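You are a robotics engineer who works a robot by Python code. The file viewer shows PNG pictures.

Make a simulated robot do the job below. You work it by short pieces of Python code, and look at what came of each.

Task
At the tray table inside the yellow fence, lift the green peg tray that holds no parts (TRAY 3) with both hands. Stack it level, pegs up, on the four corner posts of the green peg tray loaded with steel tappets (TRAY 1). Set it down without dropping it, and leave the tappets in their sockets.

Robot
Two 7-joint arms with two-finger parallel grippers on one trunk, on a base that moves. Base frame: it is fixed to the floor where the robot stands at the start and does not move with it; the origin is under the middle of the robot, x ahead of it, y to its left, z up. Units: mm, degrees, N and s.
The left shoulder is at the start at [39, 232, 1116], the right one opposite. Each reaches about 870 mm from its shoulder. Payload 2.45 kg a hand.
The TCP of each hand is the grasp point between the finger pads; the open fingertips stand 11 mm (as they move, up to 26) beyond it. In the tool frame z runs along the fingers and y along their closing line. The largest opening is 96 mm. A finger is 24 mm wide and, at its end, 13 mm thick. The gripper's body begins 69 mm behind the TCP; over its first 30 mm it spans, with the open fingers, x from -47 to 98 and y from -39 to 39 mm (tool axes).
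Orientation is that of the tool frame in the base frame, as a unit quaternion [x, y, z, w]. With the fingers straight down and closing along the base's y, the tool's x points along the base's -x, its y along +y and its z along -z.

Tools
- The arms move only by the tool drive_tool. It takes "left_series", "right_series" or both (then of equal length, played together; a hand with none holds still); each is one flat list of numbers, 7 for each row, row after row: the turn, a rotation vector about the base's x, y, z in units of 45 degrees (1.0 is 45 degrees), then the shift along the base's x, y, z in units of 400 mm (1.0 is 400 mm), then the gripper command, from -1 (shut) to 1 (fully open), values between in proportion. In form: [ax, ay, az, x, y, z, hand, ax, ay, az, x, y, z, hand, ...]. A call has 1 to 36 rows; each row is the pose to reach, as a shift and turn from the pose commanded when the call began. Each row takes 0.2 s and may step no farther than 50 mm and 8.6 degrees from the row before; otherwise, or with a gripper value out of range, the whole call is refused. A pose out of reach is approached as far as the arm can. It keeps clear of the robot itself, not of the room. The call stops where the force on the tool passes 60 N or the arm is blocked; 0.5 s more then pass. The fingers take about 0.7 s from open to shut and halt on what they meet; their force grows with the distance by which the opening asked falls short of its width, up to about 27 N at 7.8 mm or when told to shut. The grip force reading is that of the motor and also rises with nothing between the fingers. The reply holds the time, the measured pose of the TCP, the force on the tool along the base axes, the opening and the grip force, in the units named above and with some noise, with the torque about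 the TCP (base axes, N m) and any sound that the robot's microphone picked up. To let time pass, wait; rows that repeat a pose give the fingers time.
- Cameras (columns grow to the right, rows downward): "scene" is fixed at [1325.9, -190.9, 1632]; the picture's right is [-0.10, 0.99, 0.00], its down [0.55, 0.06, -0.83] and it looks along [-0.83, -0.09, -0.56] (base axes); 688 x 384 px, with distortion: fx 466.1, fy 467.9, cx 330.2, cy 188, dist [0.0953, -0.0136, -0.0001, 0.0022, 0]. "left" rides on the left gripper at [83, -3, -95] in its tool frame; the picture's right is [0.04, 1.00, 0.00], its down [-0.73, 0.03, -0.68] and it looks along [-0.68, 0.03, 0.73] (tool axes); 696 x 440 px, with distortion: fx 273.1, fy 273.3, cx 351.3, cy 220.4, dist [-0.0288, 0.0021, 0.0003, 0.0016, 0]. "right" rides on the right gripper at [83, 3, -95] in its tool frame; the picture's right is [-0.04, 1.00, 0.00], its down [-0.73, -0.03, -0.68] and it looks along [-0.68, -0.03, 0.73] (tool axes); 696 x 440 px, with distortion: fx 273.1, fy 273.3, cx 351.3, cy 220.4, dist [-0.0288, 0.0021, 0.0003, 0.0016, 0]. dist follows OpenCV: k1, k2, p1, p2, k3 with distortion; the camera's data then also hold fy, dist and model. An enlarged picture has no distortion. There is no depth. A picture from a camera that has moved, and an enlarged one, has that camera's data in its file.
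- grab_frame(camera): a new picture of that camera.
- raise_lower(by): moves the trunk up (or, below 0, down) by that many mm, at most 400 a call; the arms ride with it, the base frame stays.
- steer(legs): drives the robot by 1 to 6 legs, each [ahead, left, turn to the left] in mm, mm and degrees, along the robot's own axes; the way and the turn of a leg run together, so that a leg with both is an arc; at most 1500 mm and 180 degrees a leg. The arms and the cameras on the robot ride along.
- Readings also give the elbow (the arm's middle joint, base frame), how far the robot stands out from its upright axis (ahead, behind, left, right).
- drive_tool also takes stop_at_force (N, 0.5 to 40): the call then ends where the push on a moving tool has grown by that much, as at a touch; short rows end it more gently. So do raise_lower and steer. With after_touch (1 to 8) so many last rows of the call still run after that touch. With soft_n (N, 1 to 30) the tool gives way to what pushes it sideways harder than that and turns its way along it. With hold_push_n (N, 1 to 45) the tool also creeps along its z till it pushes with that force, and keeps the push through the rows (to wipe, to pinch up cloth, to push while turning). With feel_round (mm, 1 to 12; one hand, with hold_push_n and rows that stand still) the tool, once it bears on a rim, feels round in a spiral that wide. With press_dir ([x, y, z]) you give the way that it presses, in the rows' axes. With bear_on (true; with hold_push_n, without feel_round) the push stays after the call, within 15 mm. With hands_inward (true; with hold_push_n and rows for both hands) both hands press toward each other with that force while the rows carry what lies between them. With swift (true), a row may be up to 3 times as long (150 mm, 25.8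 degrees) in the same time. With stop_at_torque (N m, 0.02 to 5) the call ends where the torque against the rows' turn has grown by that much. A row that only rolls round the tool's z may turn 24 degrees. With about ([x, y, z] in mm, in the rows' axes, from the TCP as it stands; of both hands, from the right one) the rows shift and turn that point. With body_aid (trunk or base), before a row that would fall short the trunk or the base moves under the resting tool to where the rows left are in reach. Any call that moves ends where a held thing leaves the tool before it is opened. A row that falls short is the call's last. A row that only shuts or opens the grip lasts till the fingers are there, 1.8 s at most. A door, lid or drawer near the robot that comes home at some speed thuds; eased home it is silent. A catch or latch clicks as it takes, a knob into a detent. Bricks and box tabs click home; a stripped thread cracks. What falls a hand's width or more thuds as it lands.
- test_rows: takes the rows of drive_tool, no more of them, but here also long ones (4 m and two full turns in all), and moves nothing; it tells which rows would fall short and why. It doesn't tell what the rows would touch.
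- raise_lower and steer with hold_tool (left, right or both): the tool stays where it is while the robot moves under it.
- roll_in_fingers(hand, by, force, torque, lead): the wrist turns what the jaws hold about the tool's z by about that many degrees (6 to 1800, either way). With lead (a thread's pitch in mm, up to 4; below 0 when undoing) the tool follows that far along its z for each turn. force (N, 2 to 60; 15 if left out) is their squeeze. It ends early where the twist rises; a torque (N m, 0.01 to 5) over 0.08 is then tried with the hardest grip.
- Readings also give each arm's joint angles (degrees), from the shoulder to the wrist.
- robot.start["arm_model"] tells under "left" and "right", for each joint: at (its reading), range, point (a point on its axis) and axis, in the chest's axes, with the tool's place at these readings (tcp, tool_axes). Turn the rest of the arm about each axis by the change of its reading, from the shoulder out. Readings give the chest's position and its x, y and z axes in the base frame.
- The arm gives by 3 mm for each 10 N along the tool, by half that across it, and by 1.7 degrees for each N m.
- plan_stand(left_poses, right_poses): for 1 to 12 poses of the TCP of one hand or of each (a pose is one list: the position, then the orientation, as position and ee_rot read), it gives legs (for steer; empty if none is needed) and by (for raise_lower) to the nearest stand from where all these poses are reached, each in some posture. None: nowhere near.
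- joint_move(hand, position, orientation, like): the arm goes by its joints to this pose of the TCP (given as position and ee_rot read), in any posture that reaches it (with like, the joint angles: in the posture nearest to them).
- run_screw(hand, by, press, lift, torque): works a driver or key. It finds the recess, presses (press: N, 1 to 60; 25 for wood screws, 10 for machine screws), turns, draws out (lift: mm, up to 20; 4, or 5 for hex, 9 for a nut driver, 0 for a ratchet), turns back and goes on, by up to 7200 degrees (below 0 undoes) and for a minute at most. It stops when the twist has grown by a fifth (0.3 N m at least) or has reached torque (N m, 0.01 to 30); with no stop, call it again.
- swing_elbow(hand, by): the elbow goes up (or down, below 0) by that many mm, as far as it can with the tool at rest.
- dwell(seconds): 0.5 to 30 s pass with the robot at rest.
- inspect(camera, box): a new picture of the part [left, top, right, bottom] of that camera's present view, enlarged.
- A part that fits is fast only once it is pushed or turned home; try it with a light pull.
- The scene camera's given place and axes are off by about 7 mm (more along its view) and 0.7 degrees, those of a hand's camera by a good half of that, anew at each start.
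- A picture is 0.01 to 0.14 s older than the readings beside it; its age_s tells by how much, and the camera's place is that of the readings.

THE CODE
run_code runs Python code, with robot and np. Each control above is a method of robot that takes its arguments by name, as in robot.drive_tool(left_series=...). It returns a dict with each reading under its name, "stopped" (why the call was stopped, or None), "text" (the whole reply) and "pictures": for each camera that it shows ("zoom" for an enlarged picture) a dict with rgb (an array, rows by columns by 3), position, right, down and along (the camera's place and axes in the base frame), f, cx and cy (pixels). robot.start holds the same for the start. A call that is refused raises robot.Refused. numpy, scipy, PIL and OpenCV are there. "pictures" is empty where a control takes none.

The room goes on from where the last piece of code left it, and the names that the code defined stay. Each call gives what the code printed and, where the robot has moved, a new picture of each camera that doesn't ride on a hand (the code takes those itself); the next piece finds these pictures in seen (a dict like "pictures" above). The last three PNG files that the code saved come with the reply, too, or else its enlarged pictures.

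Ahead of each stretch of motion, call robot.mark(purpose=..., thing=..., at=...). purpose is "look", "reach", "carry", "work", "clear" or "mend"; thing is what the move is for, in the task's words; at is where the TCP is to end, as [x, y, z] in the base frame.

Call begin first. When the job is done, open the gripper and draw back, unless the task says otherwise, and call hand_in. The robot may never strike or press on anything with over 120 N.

Request:
begin()

```text
The code runs in /workdir/runs/start0.
time_s: 0.0
left_position: [314.1, 13.0, 1348.1]
left_ee_rot: [-0.001, 1.0, 0.001, -0.001]
left_contact_force: [0.0, -0.7, 0.3]
left_wrist_torque: [0.01, 0.02, 0.01]
left_gripper_width: 96.1
left_grasp_force: 0.1
left_joint angles: [151.3, 12.9, -86.2, 74.7, -37.1, 115.1, -103.4]
left_elbow: [224.9, 280.2, 1402.4]
right_position: [370.0, -262.3, 1343.3]
right_ee_rot: [0.0, 1.0, 0.0, 0.0]
right_contact_force: [-0.2, 0.1, 0.8]
right_wrist_torque: [-0.03, -0.02, 0.01]
right_gripper_width: 95.9
right_grasp_force: 0.0
right_joint angles: [170.0, 35.5, -126.5, 79.8, -37.1, 115.2, -143.2]
right_elbow: [134.2, -411.5, 1392.8]
trunk travel left (down, up): [-285.0, 282.0]
robot x, y, heading: [1.7, -1.9, -0.1]
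stands out: [423.0, 275.0, 346.0, 495.0]
chest position: [22.9, -0.6, 1116.7]
chest axes: [[0.9957, 0.0001, -0.0925], [0.0, 1.0, 0.0014], [0.0925, -0.0014, 0.9957]]
at 0 s; pictures: scene
```

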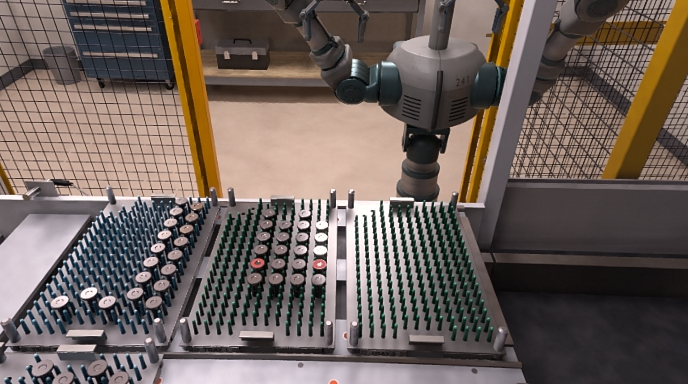

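```python
from PIL import Image
import cv2, json
print(robot.start.keys())
print(robot.start['arm_model'])
p=robot.start['pictures']['scene']
print({k:v for k,v in p.items() if k!='rgb'})
def save(p,n,s=1):
    im=Image.fromarray(p['rgb'])
    if s!=1: im=im.resize((int(im.width*s),int(im.height*s)),Image.LANCZOS)
    im.save(n)
save(p,'scene.png',2)
l=robot.grab_frame(camera='left');r=robot.grab_frame(camera='right')
save(l['pictures']['left'],'l.png',1.5);save(r['pictures']['right'],'r.png',1.5)
print({k:v for k,v in l['pictures']['left'].items() if k!='rgb'})
print({k:v for k,v in r['pictures']['right'].items() if k!='rgb'})
```

```text
dict_keys(['stopped', 'text', 'time_s', 'left_position', 'left_ee_rot', 'left_contact_force', 'left_wrist_torque', 'left_gripper_width', 'left_grasp_force', 'left_joint angles', 'left_elbow', 'right_position', 'right_ee_rot', 'right_contact_force', 'right_wrist_torque', 'right_gripper_width', 'right_grasp_force', 'right_joint angles', 'right_elbow', 'trunk travel left (down, up)', 'robot x, y, heading', 'stands out', 'chest position', 'chest axes', 'pictures', 'arm_model'])
{'left': {'at': [151.27, 12.86, -86.22, 74.74, -37.13, 115.12, -103.39], 'range': [[-66.0, 170.0], [-23.0, 147.0], [-147.0, 147.0], [2.0, 144.0], [-164.0, 164.0], [-115.0, 115.0], [-172.0, 172.0]], 'point': [[16.4, 163.0, 0.8], [16.4, 234.0, 0.7], [64.4, 257.0, 88.8], [177.8, 281.2, 301.4], [208.2, 206.4, 369.8], [244.6, 17.0, 465.8], [249.9, 16.8, 411.0]], 'axis': [[-0.0001, -1.0, 0.0014], [-0.8784, 0.0008, 0.478], [-0.466, -0.2238, -0.856], [0.8835, -0.0651, -0.4639], [-0.1691, 0.8793, -0.4453], [0.9681, 0.233, 0.0924], [-0.0957, 0.0029, 0.9954]], 'slides': [False, False, False, False, False, False, False], 'tcp': [264.4, 16.4, 260.1], 'tool_axes': [[-0.9954, -0.0014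, -0.0957], [-0.0011, 1.0, -0.003], [0.0957, -0.0029, -0.9954]]}, 'right': {'at': [169.98, 35.47, -126.51, 79.79, -37.09, 115.23, -143.22], 'range': [[-66.0, 170.0], [-23.0, 147.0], [-147.0, 147.0], [2.0, 144.0], [-164.0, 164.0], [-115.0, 115.0], [-172.0, 172.0]], 'point': [[16.3, -159.8, 1.2], [16.3, -230.8, 1.3], [30.6, -290.5, 84.0], [84.3, -409.7, 287.9], [153.8, -375.6, 360.0], [300.3, -258.9, 466.4], [305.6, -258.9, 411.7]], 'axis': [[-0.0001, -1.0, 0.0014], [0.9853, -0.0004, -0.1708], [0.139, -0.5792, 0.8033], [-0.7329, 0.4853, 0.4768], [0.6801, 0.5419, 0.4937], [-0.5959, 0.8009, -0.0582], [0.0964, -0.0006, -0.9953]], 'slides': [False, False, False, False, False, False, False], 'tcp': [320.2, -259.0, 260.8], 'tool_axes': [[-0.9953, -0.0001, -0.0964], [0.0, 1.0, -0.0006], [0.0964, -0.0006, -0.9953]]}}
{'position': array([1325.9, -190.9, 1632. ]), 'right': array([-0.1027,  0.9947,  0.    ]), 'down': array([ 0.5539,  0.0572, -0.8306]), 'along': array([-0.8262, -0.0853, -0.5568]), 'f': 466.1, 'cx': 330.2, 'cy': 188.0, 'fy': 467.9, 'dist': array([ 0.0953, -0.0136, -0.0001,  0.0022,  0.    ]), 'model': 'radial', 'age_s': 0.044}
{'position': array([ 231.5,    9.2, 1443.5]), 'right': array([-0.0416,  0.9991,  0.0013]), 'down': array([0.733 , 0.0297, 0.6796]), 'along': array([ 0.6789,  0.0293, -0.7336]), 'f': 273.1, 'cx': 351.3, 'cy': 220.4, 'fy': 273.3, 'dist': array([-0.0288,  0.0021,  0.0003,  0.0016,  0.    ]), 'model': 'radial', 'age_s': 0.033}
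{'position': array([ 287. , -259.5, 1438.4]), 'right': array([0.0405, 0.9992, 0.0017]), 'down': array([ 0.7343, -0.0309,  0.6781]), 'along': array([ 0.6776, -0.0261, -0.735 ]), 'f': 273.1, 'cx': 351.3, 'cy': 220.4, 'fy': 273.3, 'dist': array([-0.0288,  0.0021,  0.0003,  0.0016,  0.    ]), 'model': 'radial', 'age_s': 0.027}
at 0 s; pictures: scene.png, l.png, r.png
```

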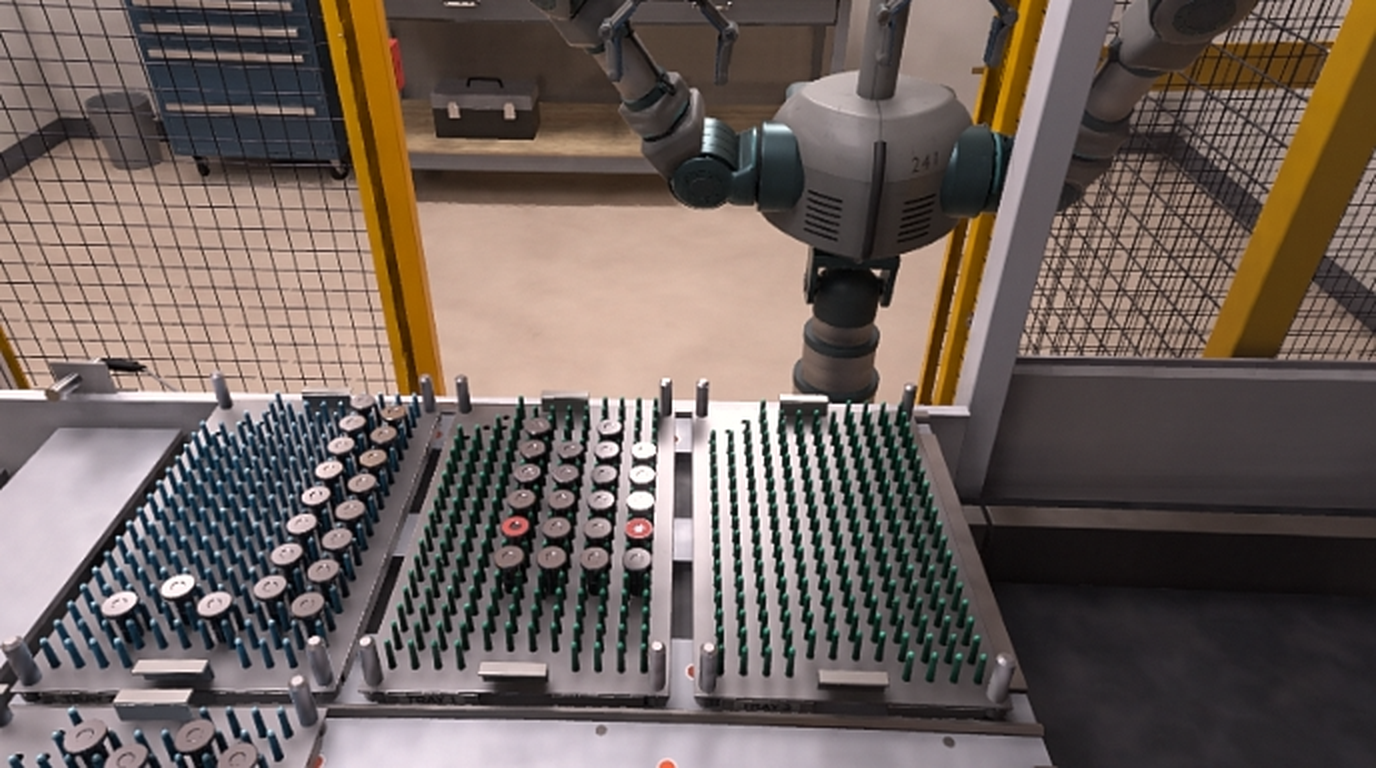

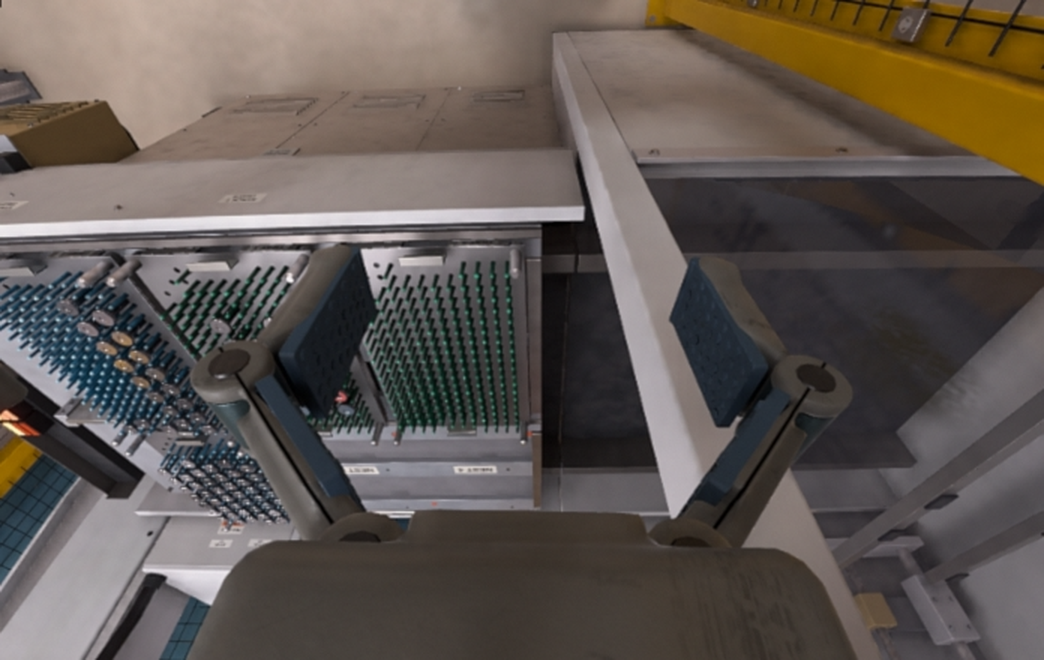

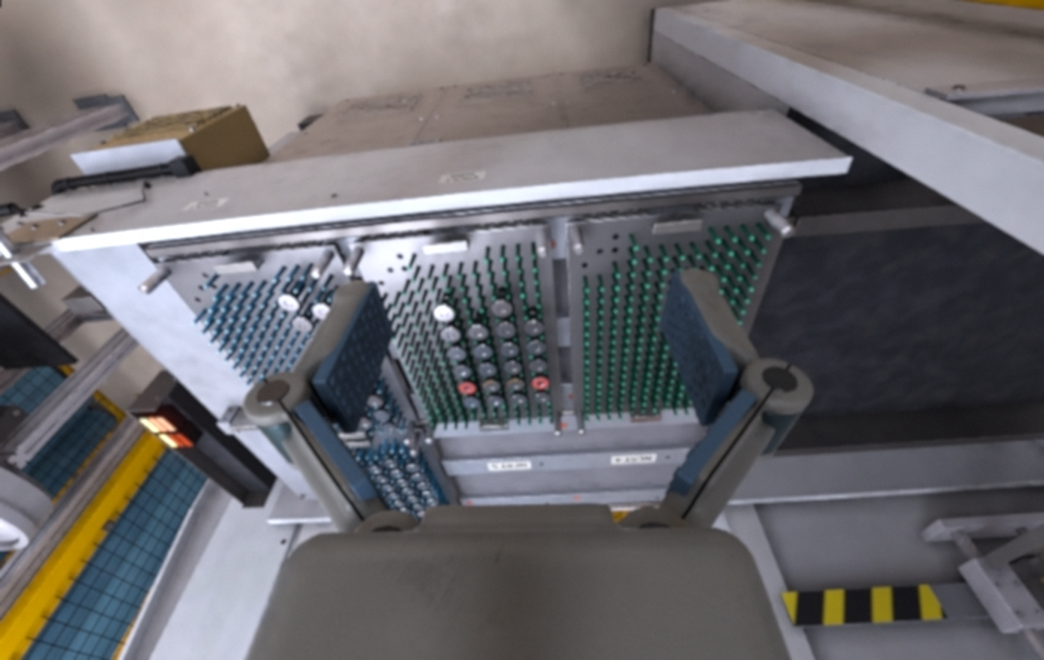

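```python
Z={}
def zoom(cam,box,n,s=1):
    r=robot.inspect(camera=cam,box=box); p=r['pictures']['zoom']; Z[n]=p; save(p,n+'.png',s)
    print(n,p['rgb'].shape,{k:v for k,v in p.items() if k!='rgb'})
    return p
L0=l['pictures']['left'];R0=r['pictures']['right'];S0=p
zoom('scene',[330,180,530,370],'z1');
zoom('scene',[170,180,370,370],'z2');
zoom('scene',[390,315,470,365],'z3');
```

```text
z1 (382, 688, 3) {'position': array([1325.9, -190.9, 1632. ]), 'right': array([-0.1027,  0.9947,  0.    ]), 'down': array([ 0.5539,  0.0572, -0.8306]), 'along': array([-0.8262, -0.0853, -0.5568]), 'f': 953.4, 'cx': 143.7, 'cy': 16.2, 'age_s': 0.044}
z2 (382, 688, 3) {'position': array([1325.9, -190.9, 1632. ]), 'right': array([-0.1027,  0.9947,  0.    ]), 'down': array([ 0.5539,  0.0572, -0.8306]), 'along': array([-0.8262, -0.0853, -0.5568]), 'f': 954.2, 'cx': 465.7, 'cy': 16.2, 'age_s': 0.044}
z3 (382, 688, 3) {'position': array([1325.9, -190.9, 1632. ]), 'right': array([-0.1027,  0.9947,  0.    ]), 'down': array([ 0.5539,  0.0572, -0.8306]), 'along': array([-0.8262, -0.0853, -0.5568]), 'f': 3620.1, 'cx': -418.1, 'cy': -967.2, 'age_s': 0.044}
at 0 s; pictures: z1.png, z2.png, z3.png
```

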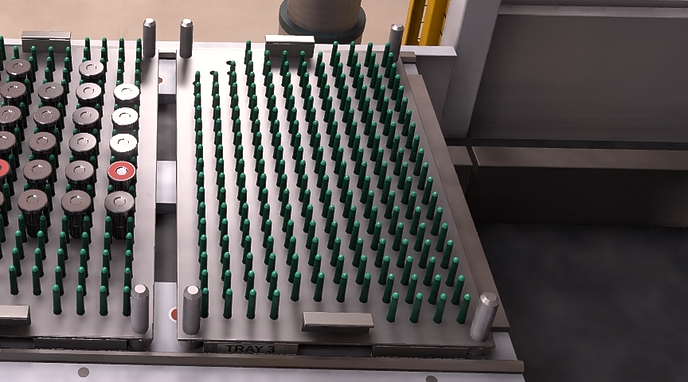

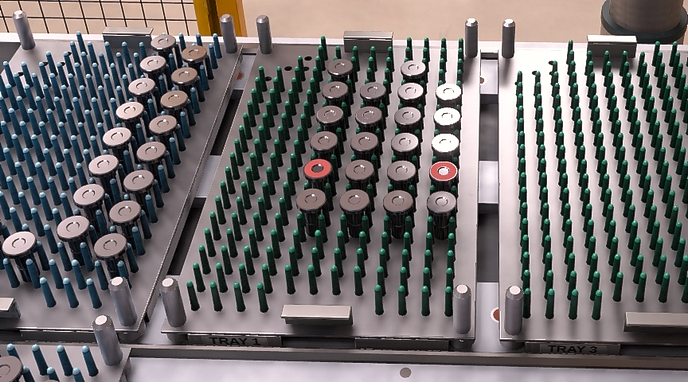

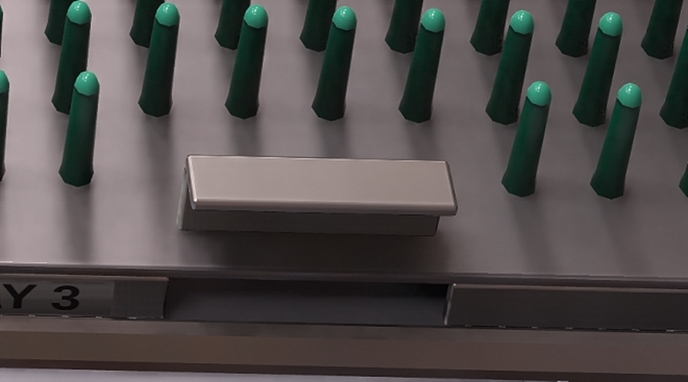

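```python
zoom('scene',[375,188,430,220],'z4',1.5);
zoom('right',[370,120,540,220],'z5',1.5);
zoom('left',[230,150,370,230],'z6',1.5);
```

```text
z4 (382, 688, 3) {'position': array([1325.9, -190.9, 1632. ]), 'right': array([-0.1027,  0.9947,  0.    ]), 'down': array([ 0.5539,  0.0572, -0.8306]), 'along': array([-0.8262, -0.0853, -0.5568]), 'f': 5599.8, 'cx': -520.7, 'cy': -0.1, 'age_s': 0.044}
z5 (441, 696, 3) {'position': array([ 287. , -259.5, 1438.4]), 'right': array([0.0405, 0.9992, 0.0017]), 'down': array([ 0.7343, -0.0309,  0.6781]), 'along': array([ 0.6776, -0.0261, -0.735 ]), 'f': 1100.6, 'cx': -75.4, 'cy': 426.5, 'age_s': 0.027}
z6 (441, 696, 3) {'position': array([ 231.5,    9.2, 1443.5]), 'right': array([-0.0416,  0.9991,  0.0013]), 'down': array([0.733 , 0.0297, 0.6796]), 'along': array([ 0.6789,  0.0293, -0.7336]), 'f': 1345.4, 'cx': 603.8, 'cy': 371.4, 'age_s': 0.033}
at 0 s; pictures: z4.png, z5.png, z6.png
```

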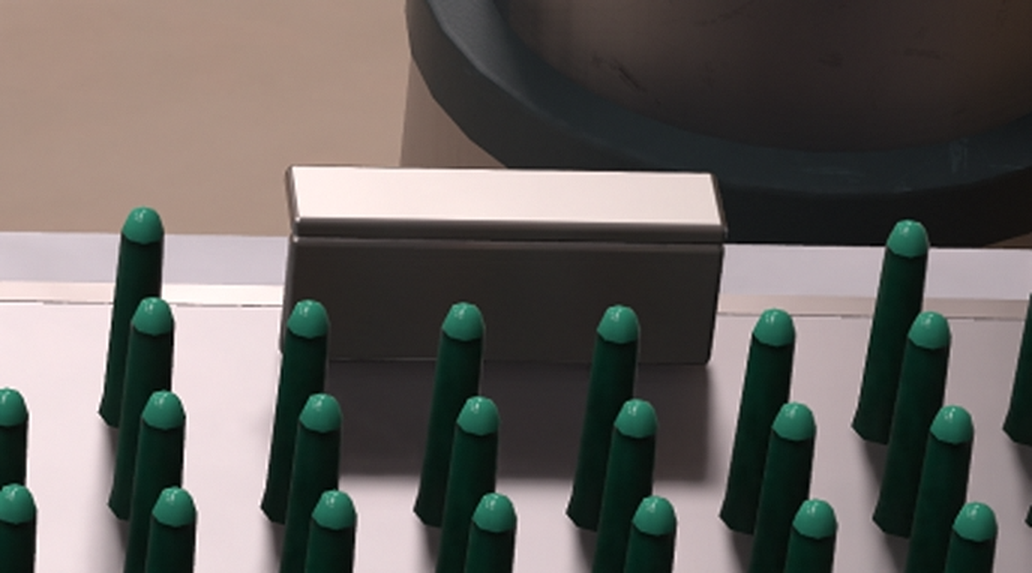

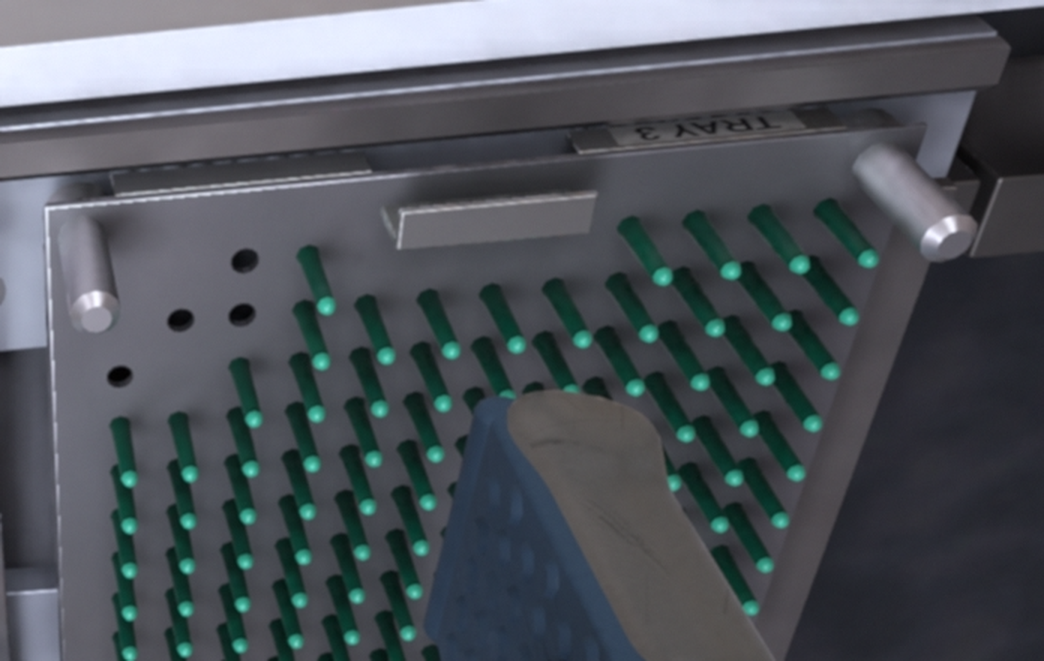

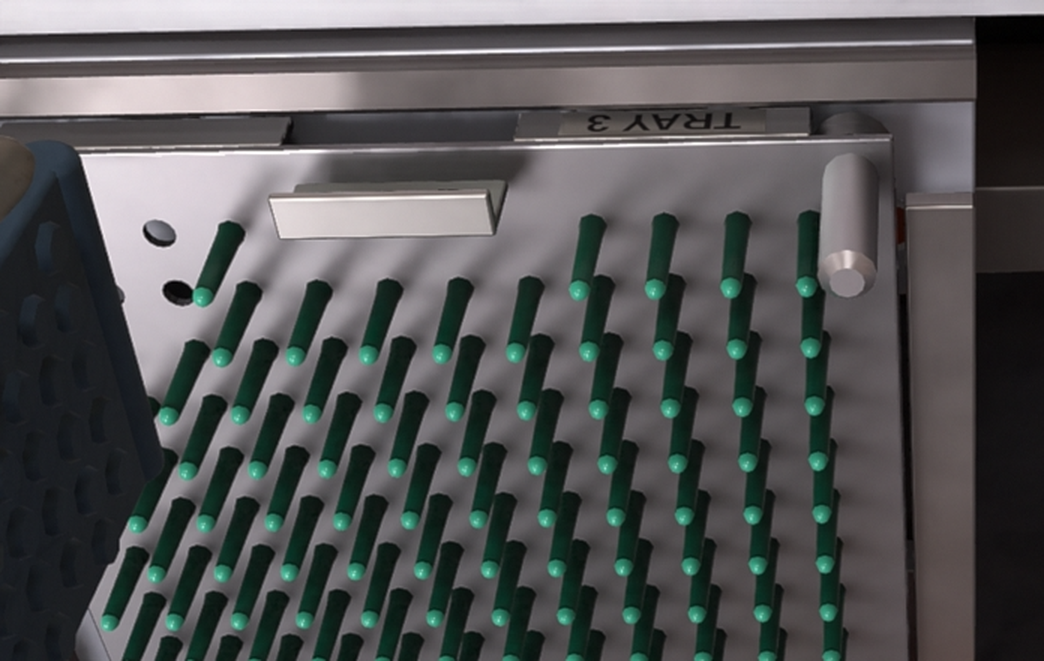

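```python
def ray(p,u,v):
    fx=p['f'];fy=p.get('fy',fx)
    if 'dist' in p and p['dist'] is not None:
        K=np.array([[fx,0,p['cx']],[0,fy,p['cy']],[0,0,1]])
        x,y=cv2.undistortPoints(np.array([[[u,v]]],float),K,np.array(p['dist'],float))[0,0]
    else: x=(u-p['cx'])/fx;y=(v-p['cy'])/fy
    d=np.array(p['along'])+x*np.array(p['right'])+y*np.array(p['down'])
    return np.array(p['position'],float),d/np.linalg.norm(d)
def proj(p,P):
    d=np.array(P,float)-p['position'];z=d@p['along'];x=d@p['right']/z;y=d@p['down']/z
    if 'dist' in p and p['dist'] is not None:
        k1,k2,p1,p2,k3=p['dist'];r2=x*x+y*y;k=1+k1*r2+k2*r2*r2+k3*r2**3
        x,y=x*k+2*p1*x*y+p2*(r2+2*x*x),y*k+p1*(r2+2*y*y)+2*p2*x*y
    return np.array([p['cx']+p['f']*x,p['cy']+p.get('fy',p['f'])*y])
def tri(*obs):
    A=np.zeros((3,3));b=np.zeros(3);rs=[ray(*o) for o in obs]
    for o,d in rs:
        M=np.eye(3)-np.outer(d,d);A+=M;b+=M@o
    P=np.linalg.solve(A,b)
    return P.round(1),[round(float(np.linalg.norm(np.cross(P-o,d))),1) for o,d in rs]
def onz(p,u,v,z):
    o,d=ray(p,u,v);return (o+d*(z-o[2])/d[2]).round(1)
s=1.5
# near handle top corners
c5=[(399,208),(597,192),(589,232),(399,249)]
c6=[(270,196),(487,193),(494,235),(279,239)]
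c4=[(290,166),(714,174),(723,227),(296,218)]
for a,b,c in zip(c5,c6,c4):
    A=(Z['z5'],a[0]/s,a[1]/s);B=(Z['z6'],b[0]/s,b[1]/s);C=(Z['z4'],c[0]/s,c[1]/s)
    print(tri(A,B),tri(A,B,C))
print('post near left',tri((Z['z5'],951/s,243/s),(Z['z6'],847/s,282/s)),tri((Z['z5'],951/s,243/s),(Z['z6'],847/s,282/s),(Z['z1'],397,26)))
print('post near right',tri((Z['z5'],96/s,319/s),(Z['z1'],186,21)))
print('hole',tri((Z['z5'],244/s,260/s),(Z['z6'],159/s,233/s)))
print('corner',tri((Z['z5'],924/s,125/s),(Z['z6'],890/s,137/s)))
zoom('right',[340,250,480,310],'z7',1.5);
zoom('left',[240,260,370,320],'z8',1.5);
zoom('right',[220,130,400,230],'z9',1.5);
```

```text
(array([ 504.9, -130.6, 1032.5]), [3.4, 3.4]) (array([ 493.2, -136.6, 1051.6]), [4.5, 12.1, 11.8])
(array([ 502.2,  -78.7, 1032.5]), [3.6, 3.6]) (array([ 489.7,  -86.7, 1052.5]), [5.1, 12.2, 11.1])
(array([ 513.8,  -78.1, 1033. ]), [3.6, 3.6]) (array([ 500.9,  -86.1, 1052.7]), [5.0, 12.1, 11.1])
(array([ 515.4, -129.5, 1035.5]), [3.6, 3.6]) (array([ 504.4, -135.7, 1052.4]), [4.7, 11.6, 11.9])
post near left (array([ 510.1,    7.8, 1052.5]), [3.3, 3.3]) (array([ 494.4,   -4.7, 1075.2]), [6.1, 12.6, 10.0])
post near right (array([ 510.5, -223.4, 1080.5]), [7.8, 7.8])
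hole (array([ 529.1, -166.6, 1014.6]), [3.6, 3.6])
corner (array([ 498.8,   17.4, 1007.2]), [4.1, 4.1])
z7 (441, 696, 3) {'position': array([ 287. , -259.5, 1438.4]), 'right': array([0.0405, 0.9992, 0.0017]), 'down': array([ 0.7343, -0.0309,  0.6781]), 'along': array([ 0.6776, -0.0261, -0.735 ]), 'f': 1347.9, 'cx': 56.3, 'cy': -75.4, 'age_s': 0.027}
z8 (441, 696, 3) {'position': array([ 231.5,    9.2, 1443.5]), 'right': array([-0.0416,  0.9991,  0.0013]), 'down': array([0.733 , 0.0297, 0.6796]), 'along': array([ 0.6789,  0.0293, -0.7336]), 'f': 1448.4, 'cx': 596.8, 'cy': -151.2, 'age_s': 0.033}
z9 (441, 696, 3) {'position': array([ 287. , -259.5, 1438.4]), 'right': array([0.0405, 0.9992, 0.0017]), 'down': array([ 0.7343, -0.0309,  0.6781]), 'along': array([ 0.6776, -0.0261, -0.735 ]), 'f': 1045.6, 'cx': 509.0, 'cy': 376.6, 'age_s': 0.027}
at 0 s; pictures: z7.png, z8.png, z9.png
```

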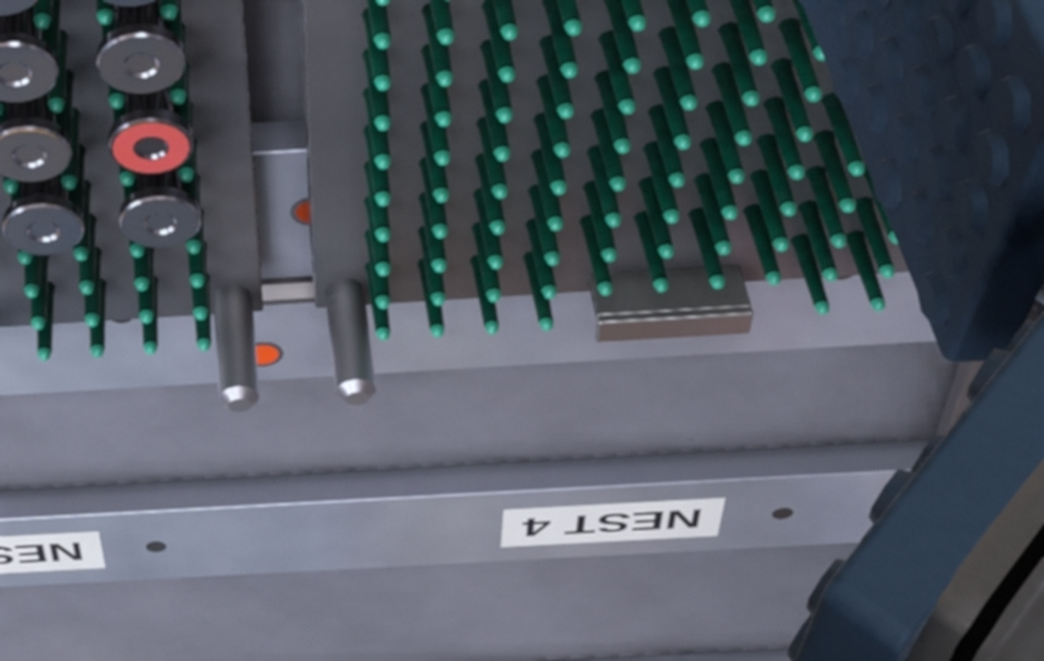

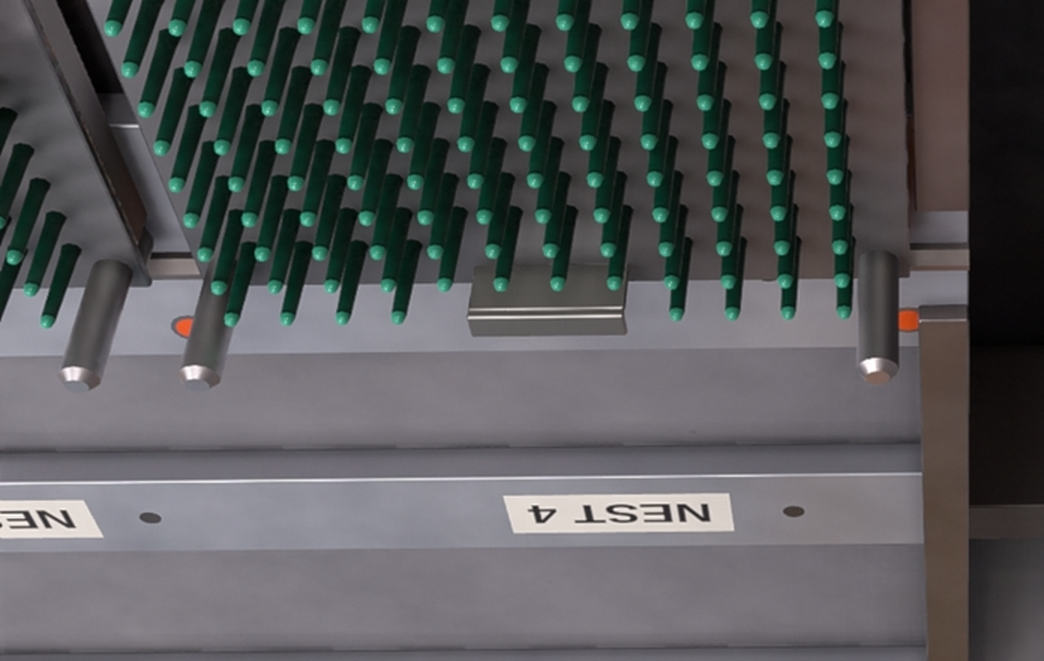

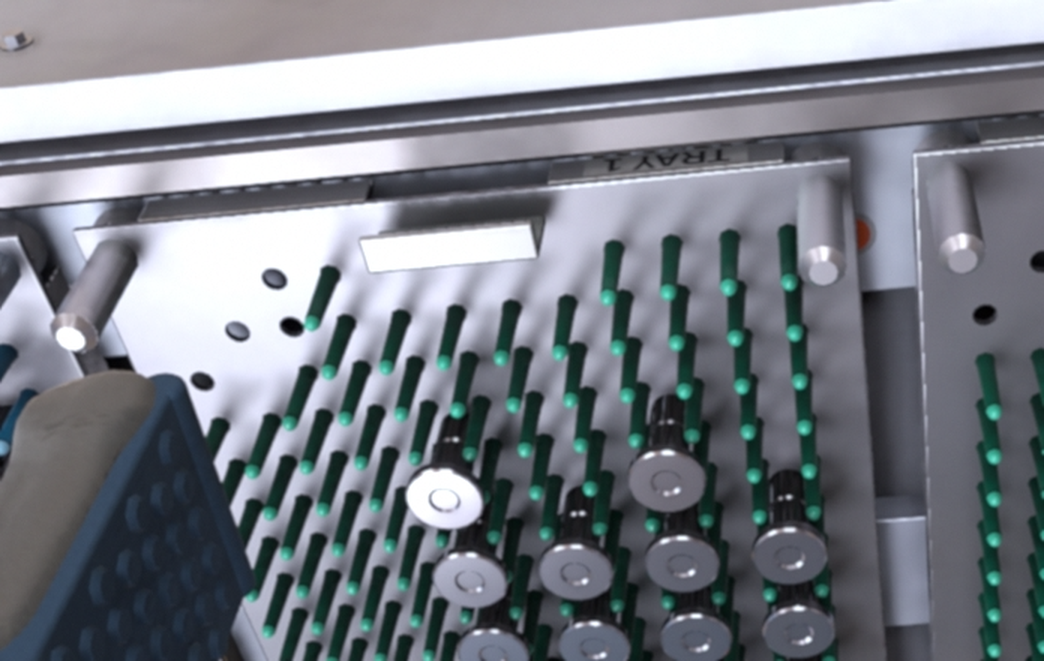

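```python
zoom('scene',[305,312,380,360],'s1',1.5);
zoom('scene',[305,183,380,225],'s2',1.5);
zoom('scene',[455,318,530,365],'s3',1.5);
```

```text
s1 (382, 688, 3) {'position': array([1325.9, -190.9, 1632. ]), 'right': array([-0.1027,  0.9947,  0.    ]), 'down': array([ 0.5539,  0.0572, -0.8306]), 'along': array([-0.8262, -0.0853, -0.5568]), 'f': 3813.6, 'cx': 245.1, 'cy': -1003.1, 'age_s': 0.044}
s2 (382, 688, 3) {'position': array([1325.9, -190.9, 1632. ]), 'right': array([-0.1027,  0.9947,  0.    ]), 'down': array([ 0.5539,  0.0572, -0.8306]), 'along': array([-0.8262, -0.0853, -0.5568]), 'f': 4261.9, 'cx': 231.9, 'cy': 45.5, 'age_s': 0.044}
s3 (382, 688, 3) {'position': array([1325.9, -190.9, 1632. ]), 'right': array([-0.1027,  0.9947,  0.    ]), 'down': array([ 0.5539,  0.0572, -0.8306]), 'along': array([-0.8262, -0.0853, -0.5568]), 'f': 3833.5, 'cx': -959.1, 'cy': -1039.4, 'age_s': 0.044}
at 0 s; pictures: s1.png, s2.png, s3.png
```

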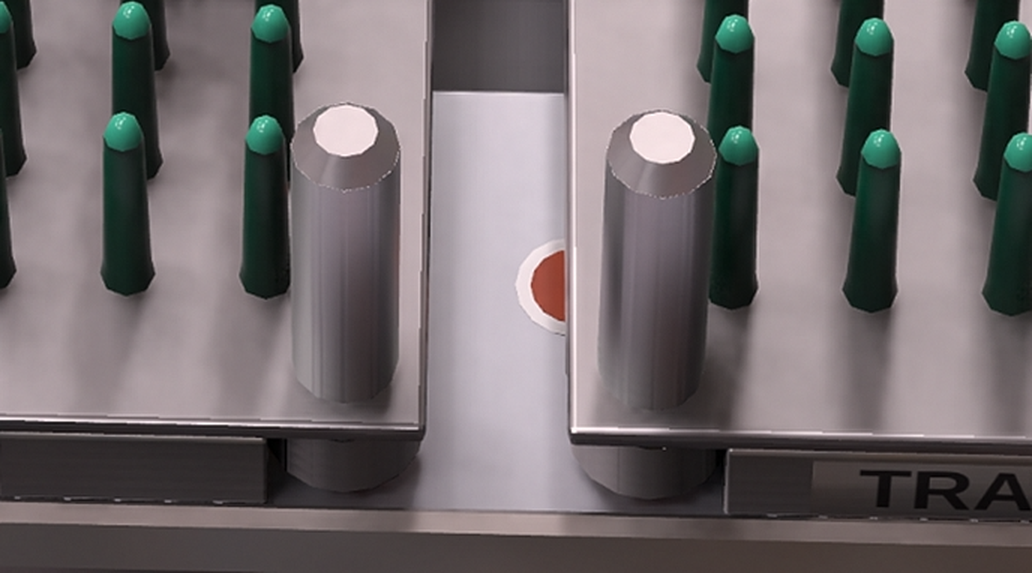

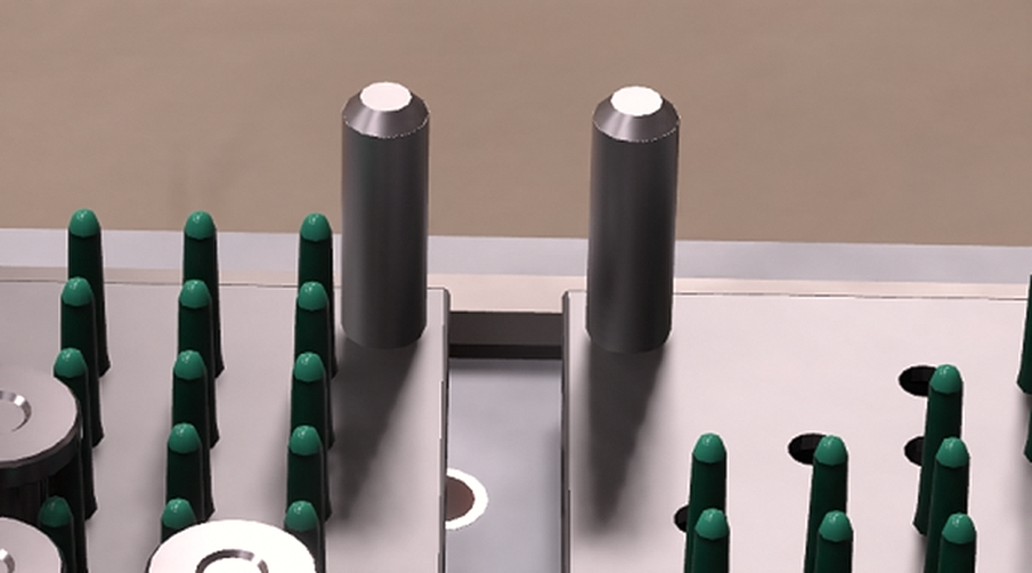

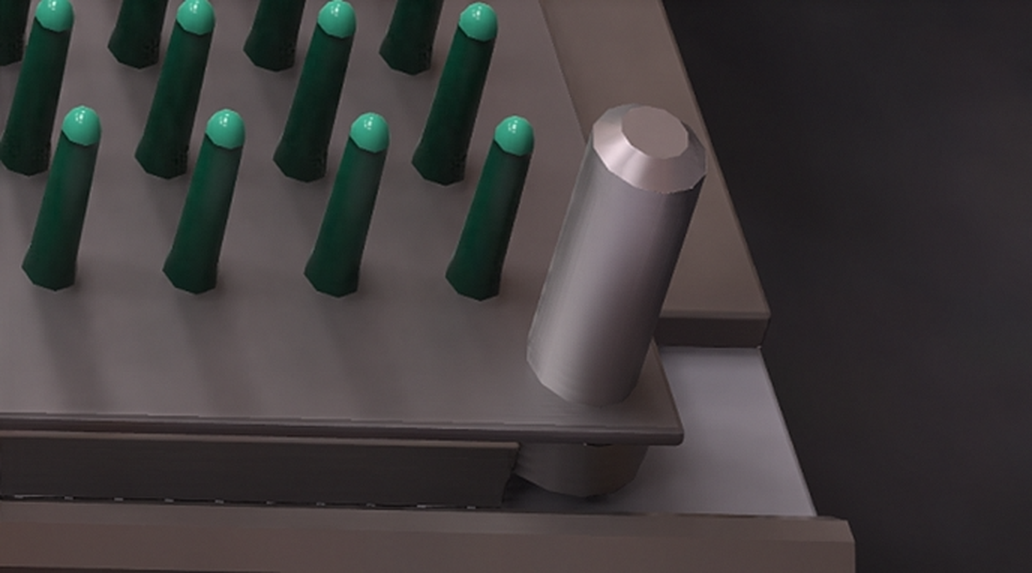

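```python
zoom('scene',[420,183,495,225],'s4',1.5);
zoom('scene',[205,180,300,225],'s5',1.5);
zoom('scene',[165,310,280,360],'s6',1.5);
```

```text
s4 (382, 688, 3) {'position': array([1325.9, -190.9, 1632. ]), 'right': array([-0.1027,  0.9947,  0.    ]), 'down': array([ 0.5539,  0.0572, -0.8306]), 'along': array([-0.8262, -0.0853, -0.5568]), 'f': 4278.3, 'cx': -812.0, 'cy': 45.8, 'age_s': 0.044}
s5 (382, 688, 3) {'position': array([1325.9, -190.9, 1632. ]), 'right': array([-0.1027,  0.9947,  0.    ]), 'down': array([ 0.5539,  0.0572, -0.8306]), 'along': array([-0.8262, -0.0853, -0.5568]), 'f': 3397.2, 'cx': 908.1, 'cy': 85.9, 'age_s': 0.044}
s6 (382, 688, 3) {'position': array([1325.9, -190.9, 1632. ]), 'right': array([-0.1027,  0.9947,  0.    ]), 'down': array([ 0.5539,  0.0572, -0.8306]), 'along': array([-0.8262, -0.0853, -0.5568]), 'f': 2835.8, 'cx': 990.3, 'cy': -687.4, 'age_s': 0.044}
at 0 s; pictures: s4.png, s5.png, s6.png
```

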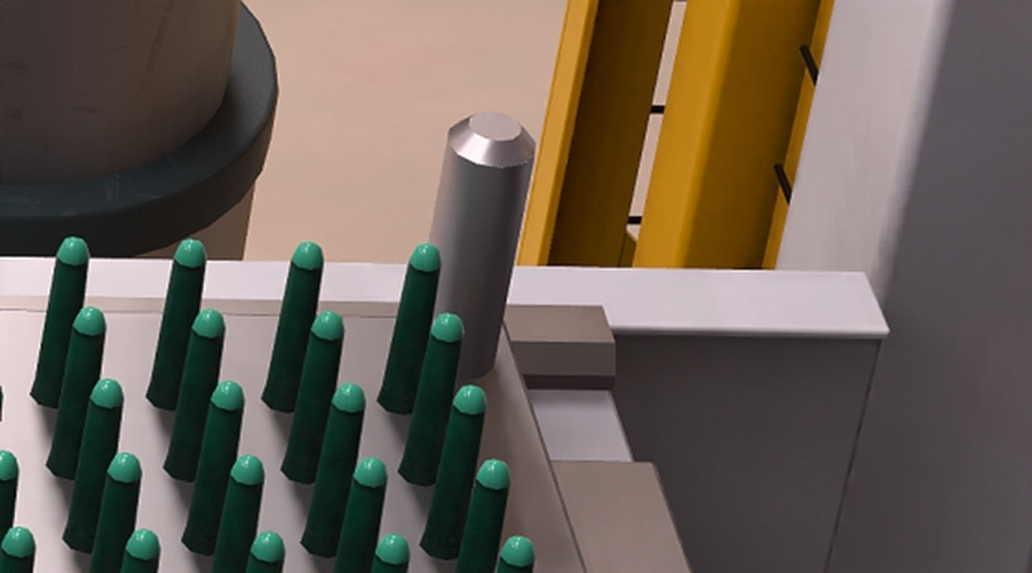

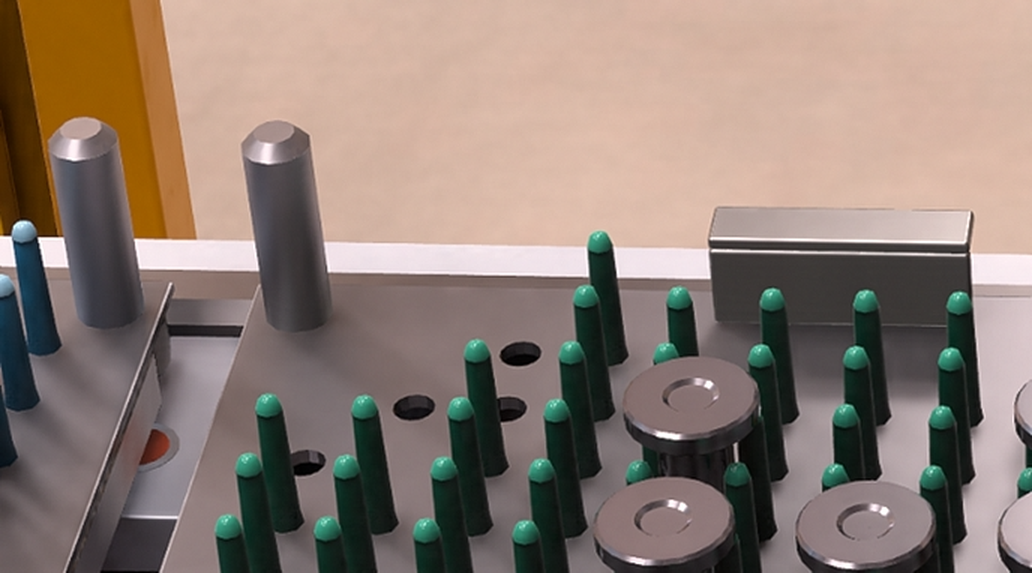

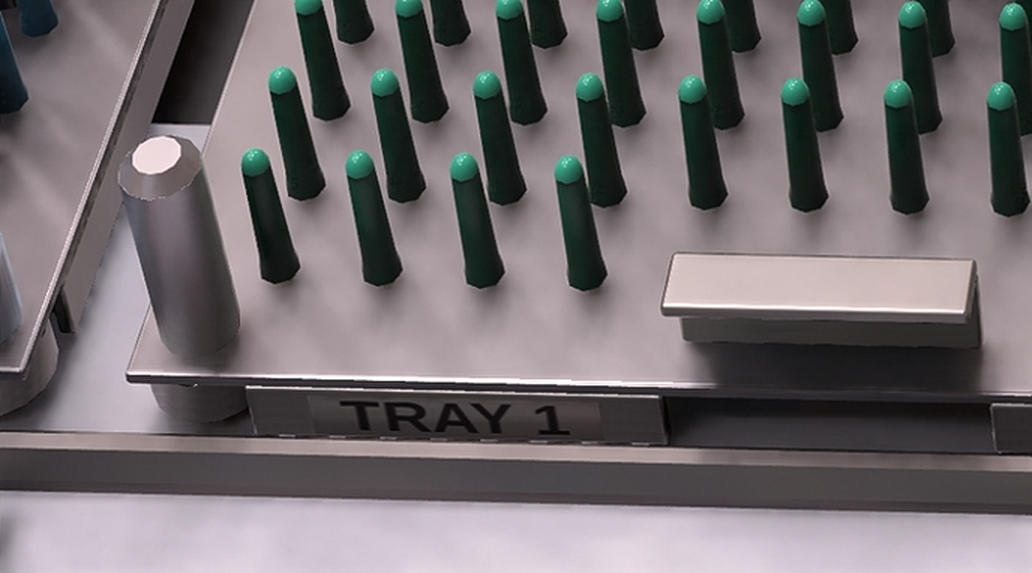

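```python
from scipy.spatial.transform import Rotation as Rot
from scipy.optimize import least_squares
camof={'z1':'scene','z2':'scene','z3':'scene','z4':'scene','z5':'right','z6':'left','z7':'right','z8':'left','z9':'right',**{f's{i}':'scene' for i in range(1,7)}}
OBS=[]
def add(t,kind,sx,sy,*l):
    for n,u,v in l:
        sc=1 if n=='z3' else 1.5
        OBS.append((t,kind,sx,sy,n,(u+.5)/sc-.5,(v+.5)/sc-.5))
add(3,'post',-1,1,('z5',951,243),('z6',847,282),('s4',495,127))
add(3,'post',-1,-1,('z5',96,319),('z9',962,260),('s2',637,101))
add(3,'post',1,1,('z8',877,377),('s3',655,132))
add(3,'post',1,-1,('z7',356,397),('z8',198,384),('s1',662,137))
add(1,'post',-1,1,('z9',823,272),('s2',385,97))
add(1,'post',-1,-1,('z9',71,338),('s5',275,133))
add(1,'post',1,1,('z7',239,404),('z8',78,385),('s1',346,130))
add(1,'post',1,-1,('s6',156,155))
add(3,'ho',-1,-1,('z5',399,208),('z6',270,196),('z4',290,166))
add(3,'ho',-1,1,('z5',597,192),('z6',487,193),('z4',714,174))
add(3,'hi',-1,1,('z5',589,232),('z6',494,235),('z4',723,227))
add(3,'hi',-1,-1,('z5',399,249),('z6',279,239),('z4',296,218))
add(3,'hi',1,-1,('z3',188,156));add(3,'hi',1,1,('z3',449,161))
add(3,'ho',1,1,('z3',457,209),('z7',750,331),('z8',626,334));add(3,'ho',1,-1,('z3',192,203),('z7',599,340),('z8',472,335))
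add(1,'ho',-1,-1,('z9',360,238),('s5',716,207));add(1,'ho',-1,1,('z9',532,222),('s5',972,211))
add(1,'hi',-1,1,('z9',538,256),('s5',969,245));add(1,'hi',-1,-1,('z9',369,273),('s5',711,239))
add(1,'hi',1,-1,('s6',673,253));add(1,'hi',1,1,('s6',976,260));add(1,'ho',1,1,('s6',968,316));add(1,'ho',1,-1,('s6',662,309))
add(3,'pl',-1,1,('z5',924,125),('z6',890,137));add(3,'pl',-1,-1,('z5',48,207),('z9',916,153),('s2',566,292))
add(3,'pl',1,-1,('s1',571,432));add(3,'pl',1,1,('s3',683,432))
add(1,'pl',-1,1,('z9',849,158),('s2',447,289));add(1,'pl',-1,-1,('z9',76,230));add(1,'pl',1,1,('s1',423,428));add(1,'pl',1,-1,('s6',127,374))
cams=['scene','left','right'];kinds=['post','ho','hi','pl']
def corr(p,c):
    # c: 3 shift and 3 rot (deg) in the camera's own axes
    B=np.array([p['right'],p['down'],p['along']],float).T
    U,_,Vt=np.linalg.svd(B);B=U@Vt
    q=dict(p);q['position']=np.array(p['position'])+B@c[:3]
    B2=B@Rot.from_rotvec(np.radians(c[3:])).as_matrix()
    q['right'],q['down'],q['along']=B2.T
    return q
def unpack(x):
    C={c:x[6*i:6*i+6] for i,c in enumerate(cams)}
    T={3:x[18:21],1:x[21:24]}
    K={k:x[24+3*i:27+3*i] for i,k in enumerate(kinds)}
    return C,T,K
def pt(T,k,sx,sy):
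    a=np.radians(T[2]);l=np.array([sx*k[0],sy*k[1]])
    return np.array([T[0]+np.cos(a)*l[0]-np.sin(a)*l[1],T[1]+np.sin(a)*l[0]+np.cos(a)*l[1],k[2]])
sig={'scene':np.array([4,4,7,.4,.4,.4]),'left':np.array([2.2,2.2,3.5,.23,.23,.23]),'right':np.array([2.2,2.2,3.5,.23,.23,.23])}
def res(x):
    C,T,K=unpack(x);out=[]
    Q={n:corr(Z[n],C[camof[n]]) for n in set(o[4] for o in OBS)}
    for t,k,sx,sy,n,u,v in OBS:
        w=(1.0 if k=='post' else 2.0)*max(0.7,Z[n]['f']/3000)
        out+=list((proj(Q[n],pt(T[t],K[k],sx,sy))-[u,v])/w)
    for c in cams: out+=list(C[c]/sig[c])
    return np.array(out)
x0=np.r_[np.zeros(18),680,-100,3,690,-360,3,180,112,1070,185,26,1045,173,26,1045,190,122,1015]
sol=least_squares(res,x0);C,T,K=unpack(sol.x)
np.set_printoptions(precision=2,suppress=True,linewidth=150)
print(C,T,K,sep='\n');print(np.sqrt(np.mean(sol.fun**2)),np.abs(sol.fun).max())
sd=np.sqrt(np.diag(np.linalg.inv(sol.jac.T@sol.jac)));print(sd[18:])
for o,e in zip(OBS,sol.fun[:2*len(OBS)].reshape(-1,2)):
    if np.abs(e).max()>1.3: print(o,e)
```

```text
{'scene': array([ 3.77,  5.39,  1.94, -0.55,  0.8 ,  0.28]), 'left': array([-1.43,  2.26,  4.31, -0.04, -0.12, -0.1 ]), 'right': array([-0.04, -1.78, -8.2 ,  0.05,  0.13, -0.14])}
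{3: array([680.98, -92.56,   3.64]), 1: array([ 697.24, -348.35,    3.65])}
{'post': array([ 173.43,  108.8 , 1065.24]), 'ho': array([ 183.8 ,   25.49, 1041.82]), 'hi': array([ 172.6 ,   25.44, 1042.3 ]), 'pl': array([ 183.53,  118.55, 1021.16])}
0.5452213620216363 2.3421101365188086
[2.47 1.65 0.13 2.59 1.97 0.13 0.93 0.59 2.66 1.   0.19 2.76 0.95 0.2  2.76 1.01 0.67 2.85]
(3, 'ho', 1, -1, 'z7', 399.1666666666667, 226.5) [-1.58  0.3 ]
at 0 s; pictures: none, as the robot has not moved
```

```python
Sc=corr(S0,C['scene']);Lc=corr(L0,C['left']);Rc=corr(R0,C['right'])
print('front wall top left corner (inner)',tri((Lc,584/1.5,219/1.5),(Rc,846/1.5,172/1.5),(Sc,970/2,414/2)))
print('front wall top left corner (outer)',tri((Lc,584/1.5,206/1.5),(Rc,851/1.5,157/1.5),(Sc,967/2,407/2)))
print('front wall bottom left corner',tri((Lc,572/1.5,150/1.5),(Rc,776/1.5,111/1.5)))
print('cabinet floor left',onz(Lc,552/1.5,86/1.5,0),onz(Rc,650/1.5,63/1.5,0))
print('cabinet floor right',onz(Lc,222/1.5,96/1.5,0),onz(Rc,345/1.5,100/1.5,0))
print('grey upright floor',onz(Lc,553/1.5,33/1.5,0),onz(Rc,655/1.5,9/1.5,0),tri((Lc,553/1.5,33/1.5),(Rc,655/1.5,9/1.5)))
print('yellow left floor',onz(Lc,648/1.5,25/1.5,0),onz(Lc,668/1.5,15/1.5,0))
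for nm,(u,v) in {'yR top':(350,0),'yR bot':(420,390),'yL top':(1030,0),'yL bot':(940,400),'grey top':(1050,0),'grey bot':(962,400)}.items():
    o,d=ray(Sc,u/2,v/2)
    print(nm,[ (o+d*(x-o[0])/d[0]).round(0) for x in (450,350,250,100,0)])
def q_down(yaw):  # yaw of the tool about base z from the start orientation
    return (Rot.from_euler('z',yaw,degrees=True)*Rot.from_quat([0,1,0,0]))
hn3=pt(T[3],[178.2,0,1040],-1,1);hf3=pt(T[3],[178.2,0,1040],1,1);hn1=pt(T[1],[178.2,0,1090],-1,1);hf1=pt(T[1],[178.2,0,1090],1,1)
print(hn3,hf3,hn1,hf1)
for yl,yr in [(3.6,3.6),(-86.4,93.6),(93.6,-86.4)]:
  for nm,(Ls,Rs) in {'Lnear':((hn3,hn1),(hf3,hf1)),'Lfar':((hf3,hf1),(hn3,hn1))}.items():
    r=robot.plan_stand(left_poses=[list(p)+list(q_down(yl).as_quat()) for p in Ls],right_poses=[list(p)+list(q_down(yr).as_quat()) for p in Rs])
    print(yl,yr,nm,r['text'] if r else r)
zoom('scene',[420,0,688,200],'e1',1.5);zoom('scene',[0,0,344,220],'e2',1.5);zoom('right',[0,0,260,220],'e3',1.5)
```

```text
front wall top left corner (inner) (array([ 462.4,   82.7, 1003.8]), [0.6, 0.5, 0.5])
front wall top left corner (outer) (array([ 447. ,   81.7, 1002.1]), [0.4, 0.2, 0.4])
front wall bottom left corner (array([446.9,  82. , 823.4]), [1.3, 1.3])
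cabinet floor left [532.7  95.5   0. ] [525.8 104.8   0. ]
cabinet floor right [ 592.4 -957.     0. ] [ 587.8 -849.6    0. ]
grey upright floor [395.7  87.    0. ] [393.6  98.2   0. ] (array([389.2,  83.8,  58.1]), [0.1, 0.1])
yellow left floor [364.2 357.4   0. ] [338.1 408.5   0. ]
yR top [array([ 450., -547., 1417.]), array([ 350., -588., 1394.]), array([ 250., -629., 1370.]), array([ 100., -691., 1334.]), array([   0., -732., 1310.])]
yR bot [array([ 450., -548.,  986.]), array([ 350., -589.,  913.]), array([ 250., -630.,  840.]), array([ 100., -692.,  730.]), array([   0., -733.,  657.])]
yL top [array([ 450.,   51., 1430.]), array([ 350.,   78., 1407.]), array([ 250.,  105., 1385.]), array([ 100.,  146., 1351.]), array([   0.,  173., 1329.])]
yL bot [array([ 450.,   51., 1012.]), array([350.,  78., 942.]), array([250., 105., 872.]), array([100., 146., 766.]), array([  0., 173., 696.])]
grey top [array([ 450.,   67., 1430.]), array([ 350.,   96., 1407.]), array([ 250.,  125., 1385.]), array([ 100.,  168., 1351.]), array([   0.,  197., 1329.])]
grey bot [array([ 450.,   74., 1013.]), array([350., 104., 943.]), array([250., 134., 874.]), array([100., 178., 769.]), array([  0., 208., 699.])]
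[ 503.14 -103.88 1040.  ] [ 858.82  -81.24 1040.  ] [ 519.4 -359.7 1090. ] [ 875.08 -337.   1090.  ]
3.6 3.6 Lnear legs: None
by: None
3.6 3.6 Lfar legs: None
by: None
-86.4 93.6 Lnear legs: None
by: None
-86.4 93.6 Lfar legs: None
by: None
93.6 -86.4 Lnear legs: None
by: None
93.6 -86.4 Lfar legs: None
by: None
e1 (382, 688, 3) {'position': array([1325.9, -190.9, 1632. ]), 'right': array([-0.1 ,  0.99,  0.  ]), 'down': array([ 0.55,  0.06, -0.83]), 'along': array([-0.83, -0.09, -0.56]), 'f': 909.8, 'cx': 8.7, 'cy': 358.9, 'age_s': 0.044}
e2 (382, 688, 3) {'position': array([1325.9, -190.9, 1632. ]), 'right': array([-0.1 ,  0.99,  0.  ]), 'down': array([ 0.55,  0.06, -0.83]), 'along': array([-0.83, -0.09, -0.56]), 'f': 823.2, 'cx': 612.8, 'cy': 325.8, 'age_s': 0.044}
e3 (441, 696, 3) {'position': array([ 287. , -259.5, 1438.4]), 'right': array([0.04, 1.  , 0.  ]), 'down': array([ 0.73, -0.03,  0.68]), 'along': array([ 0.68, -0.03, -0.73]), 'f': 510.3, 'cx': 705.1, 'cy': 441.3, 'age_s': 0.027}
at 0 s; pictures: scene, e1.png, e2.png, e3.png
```

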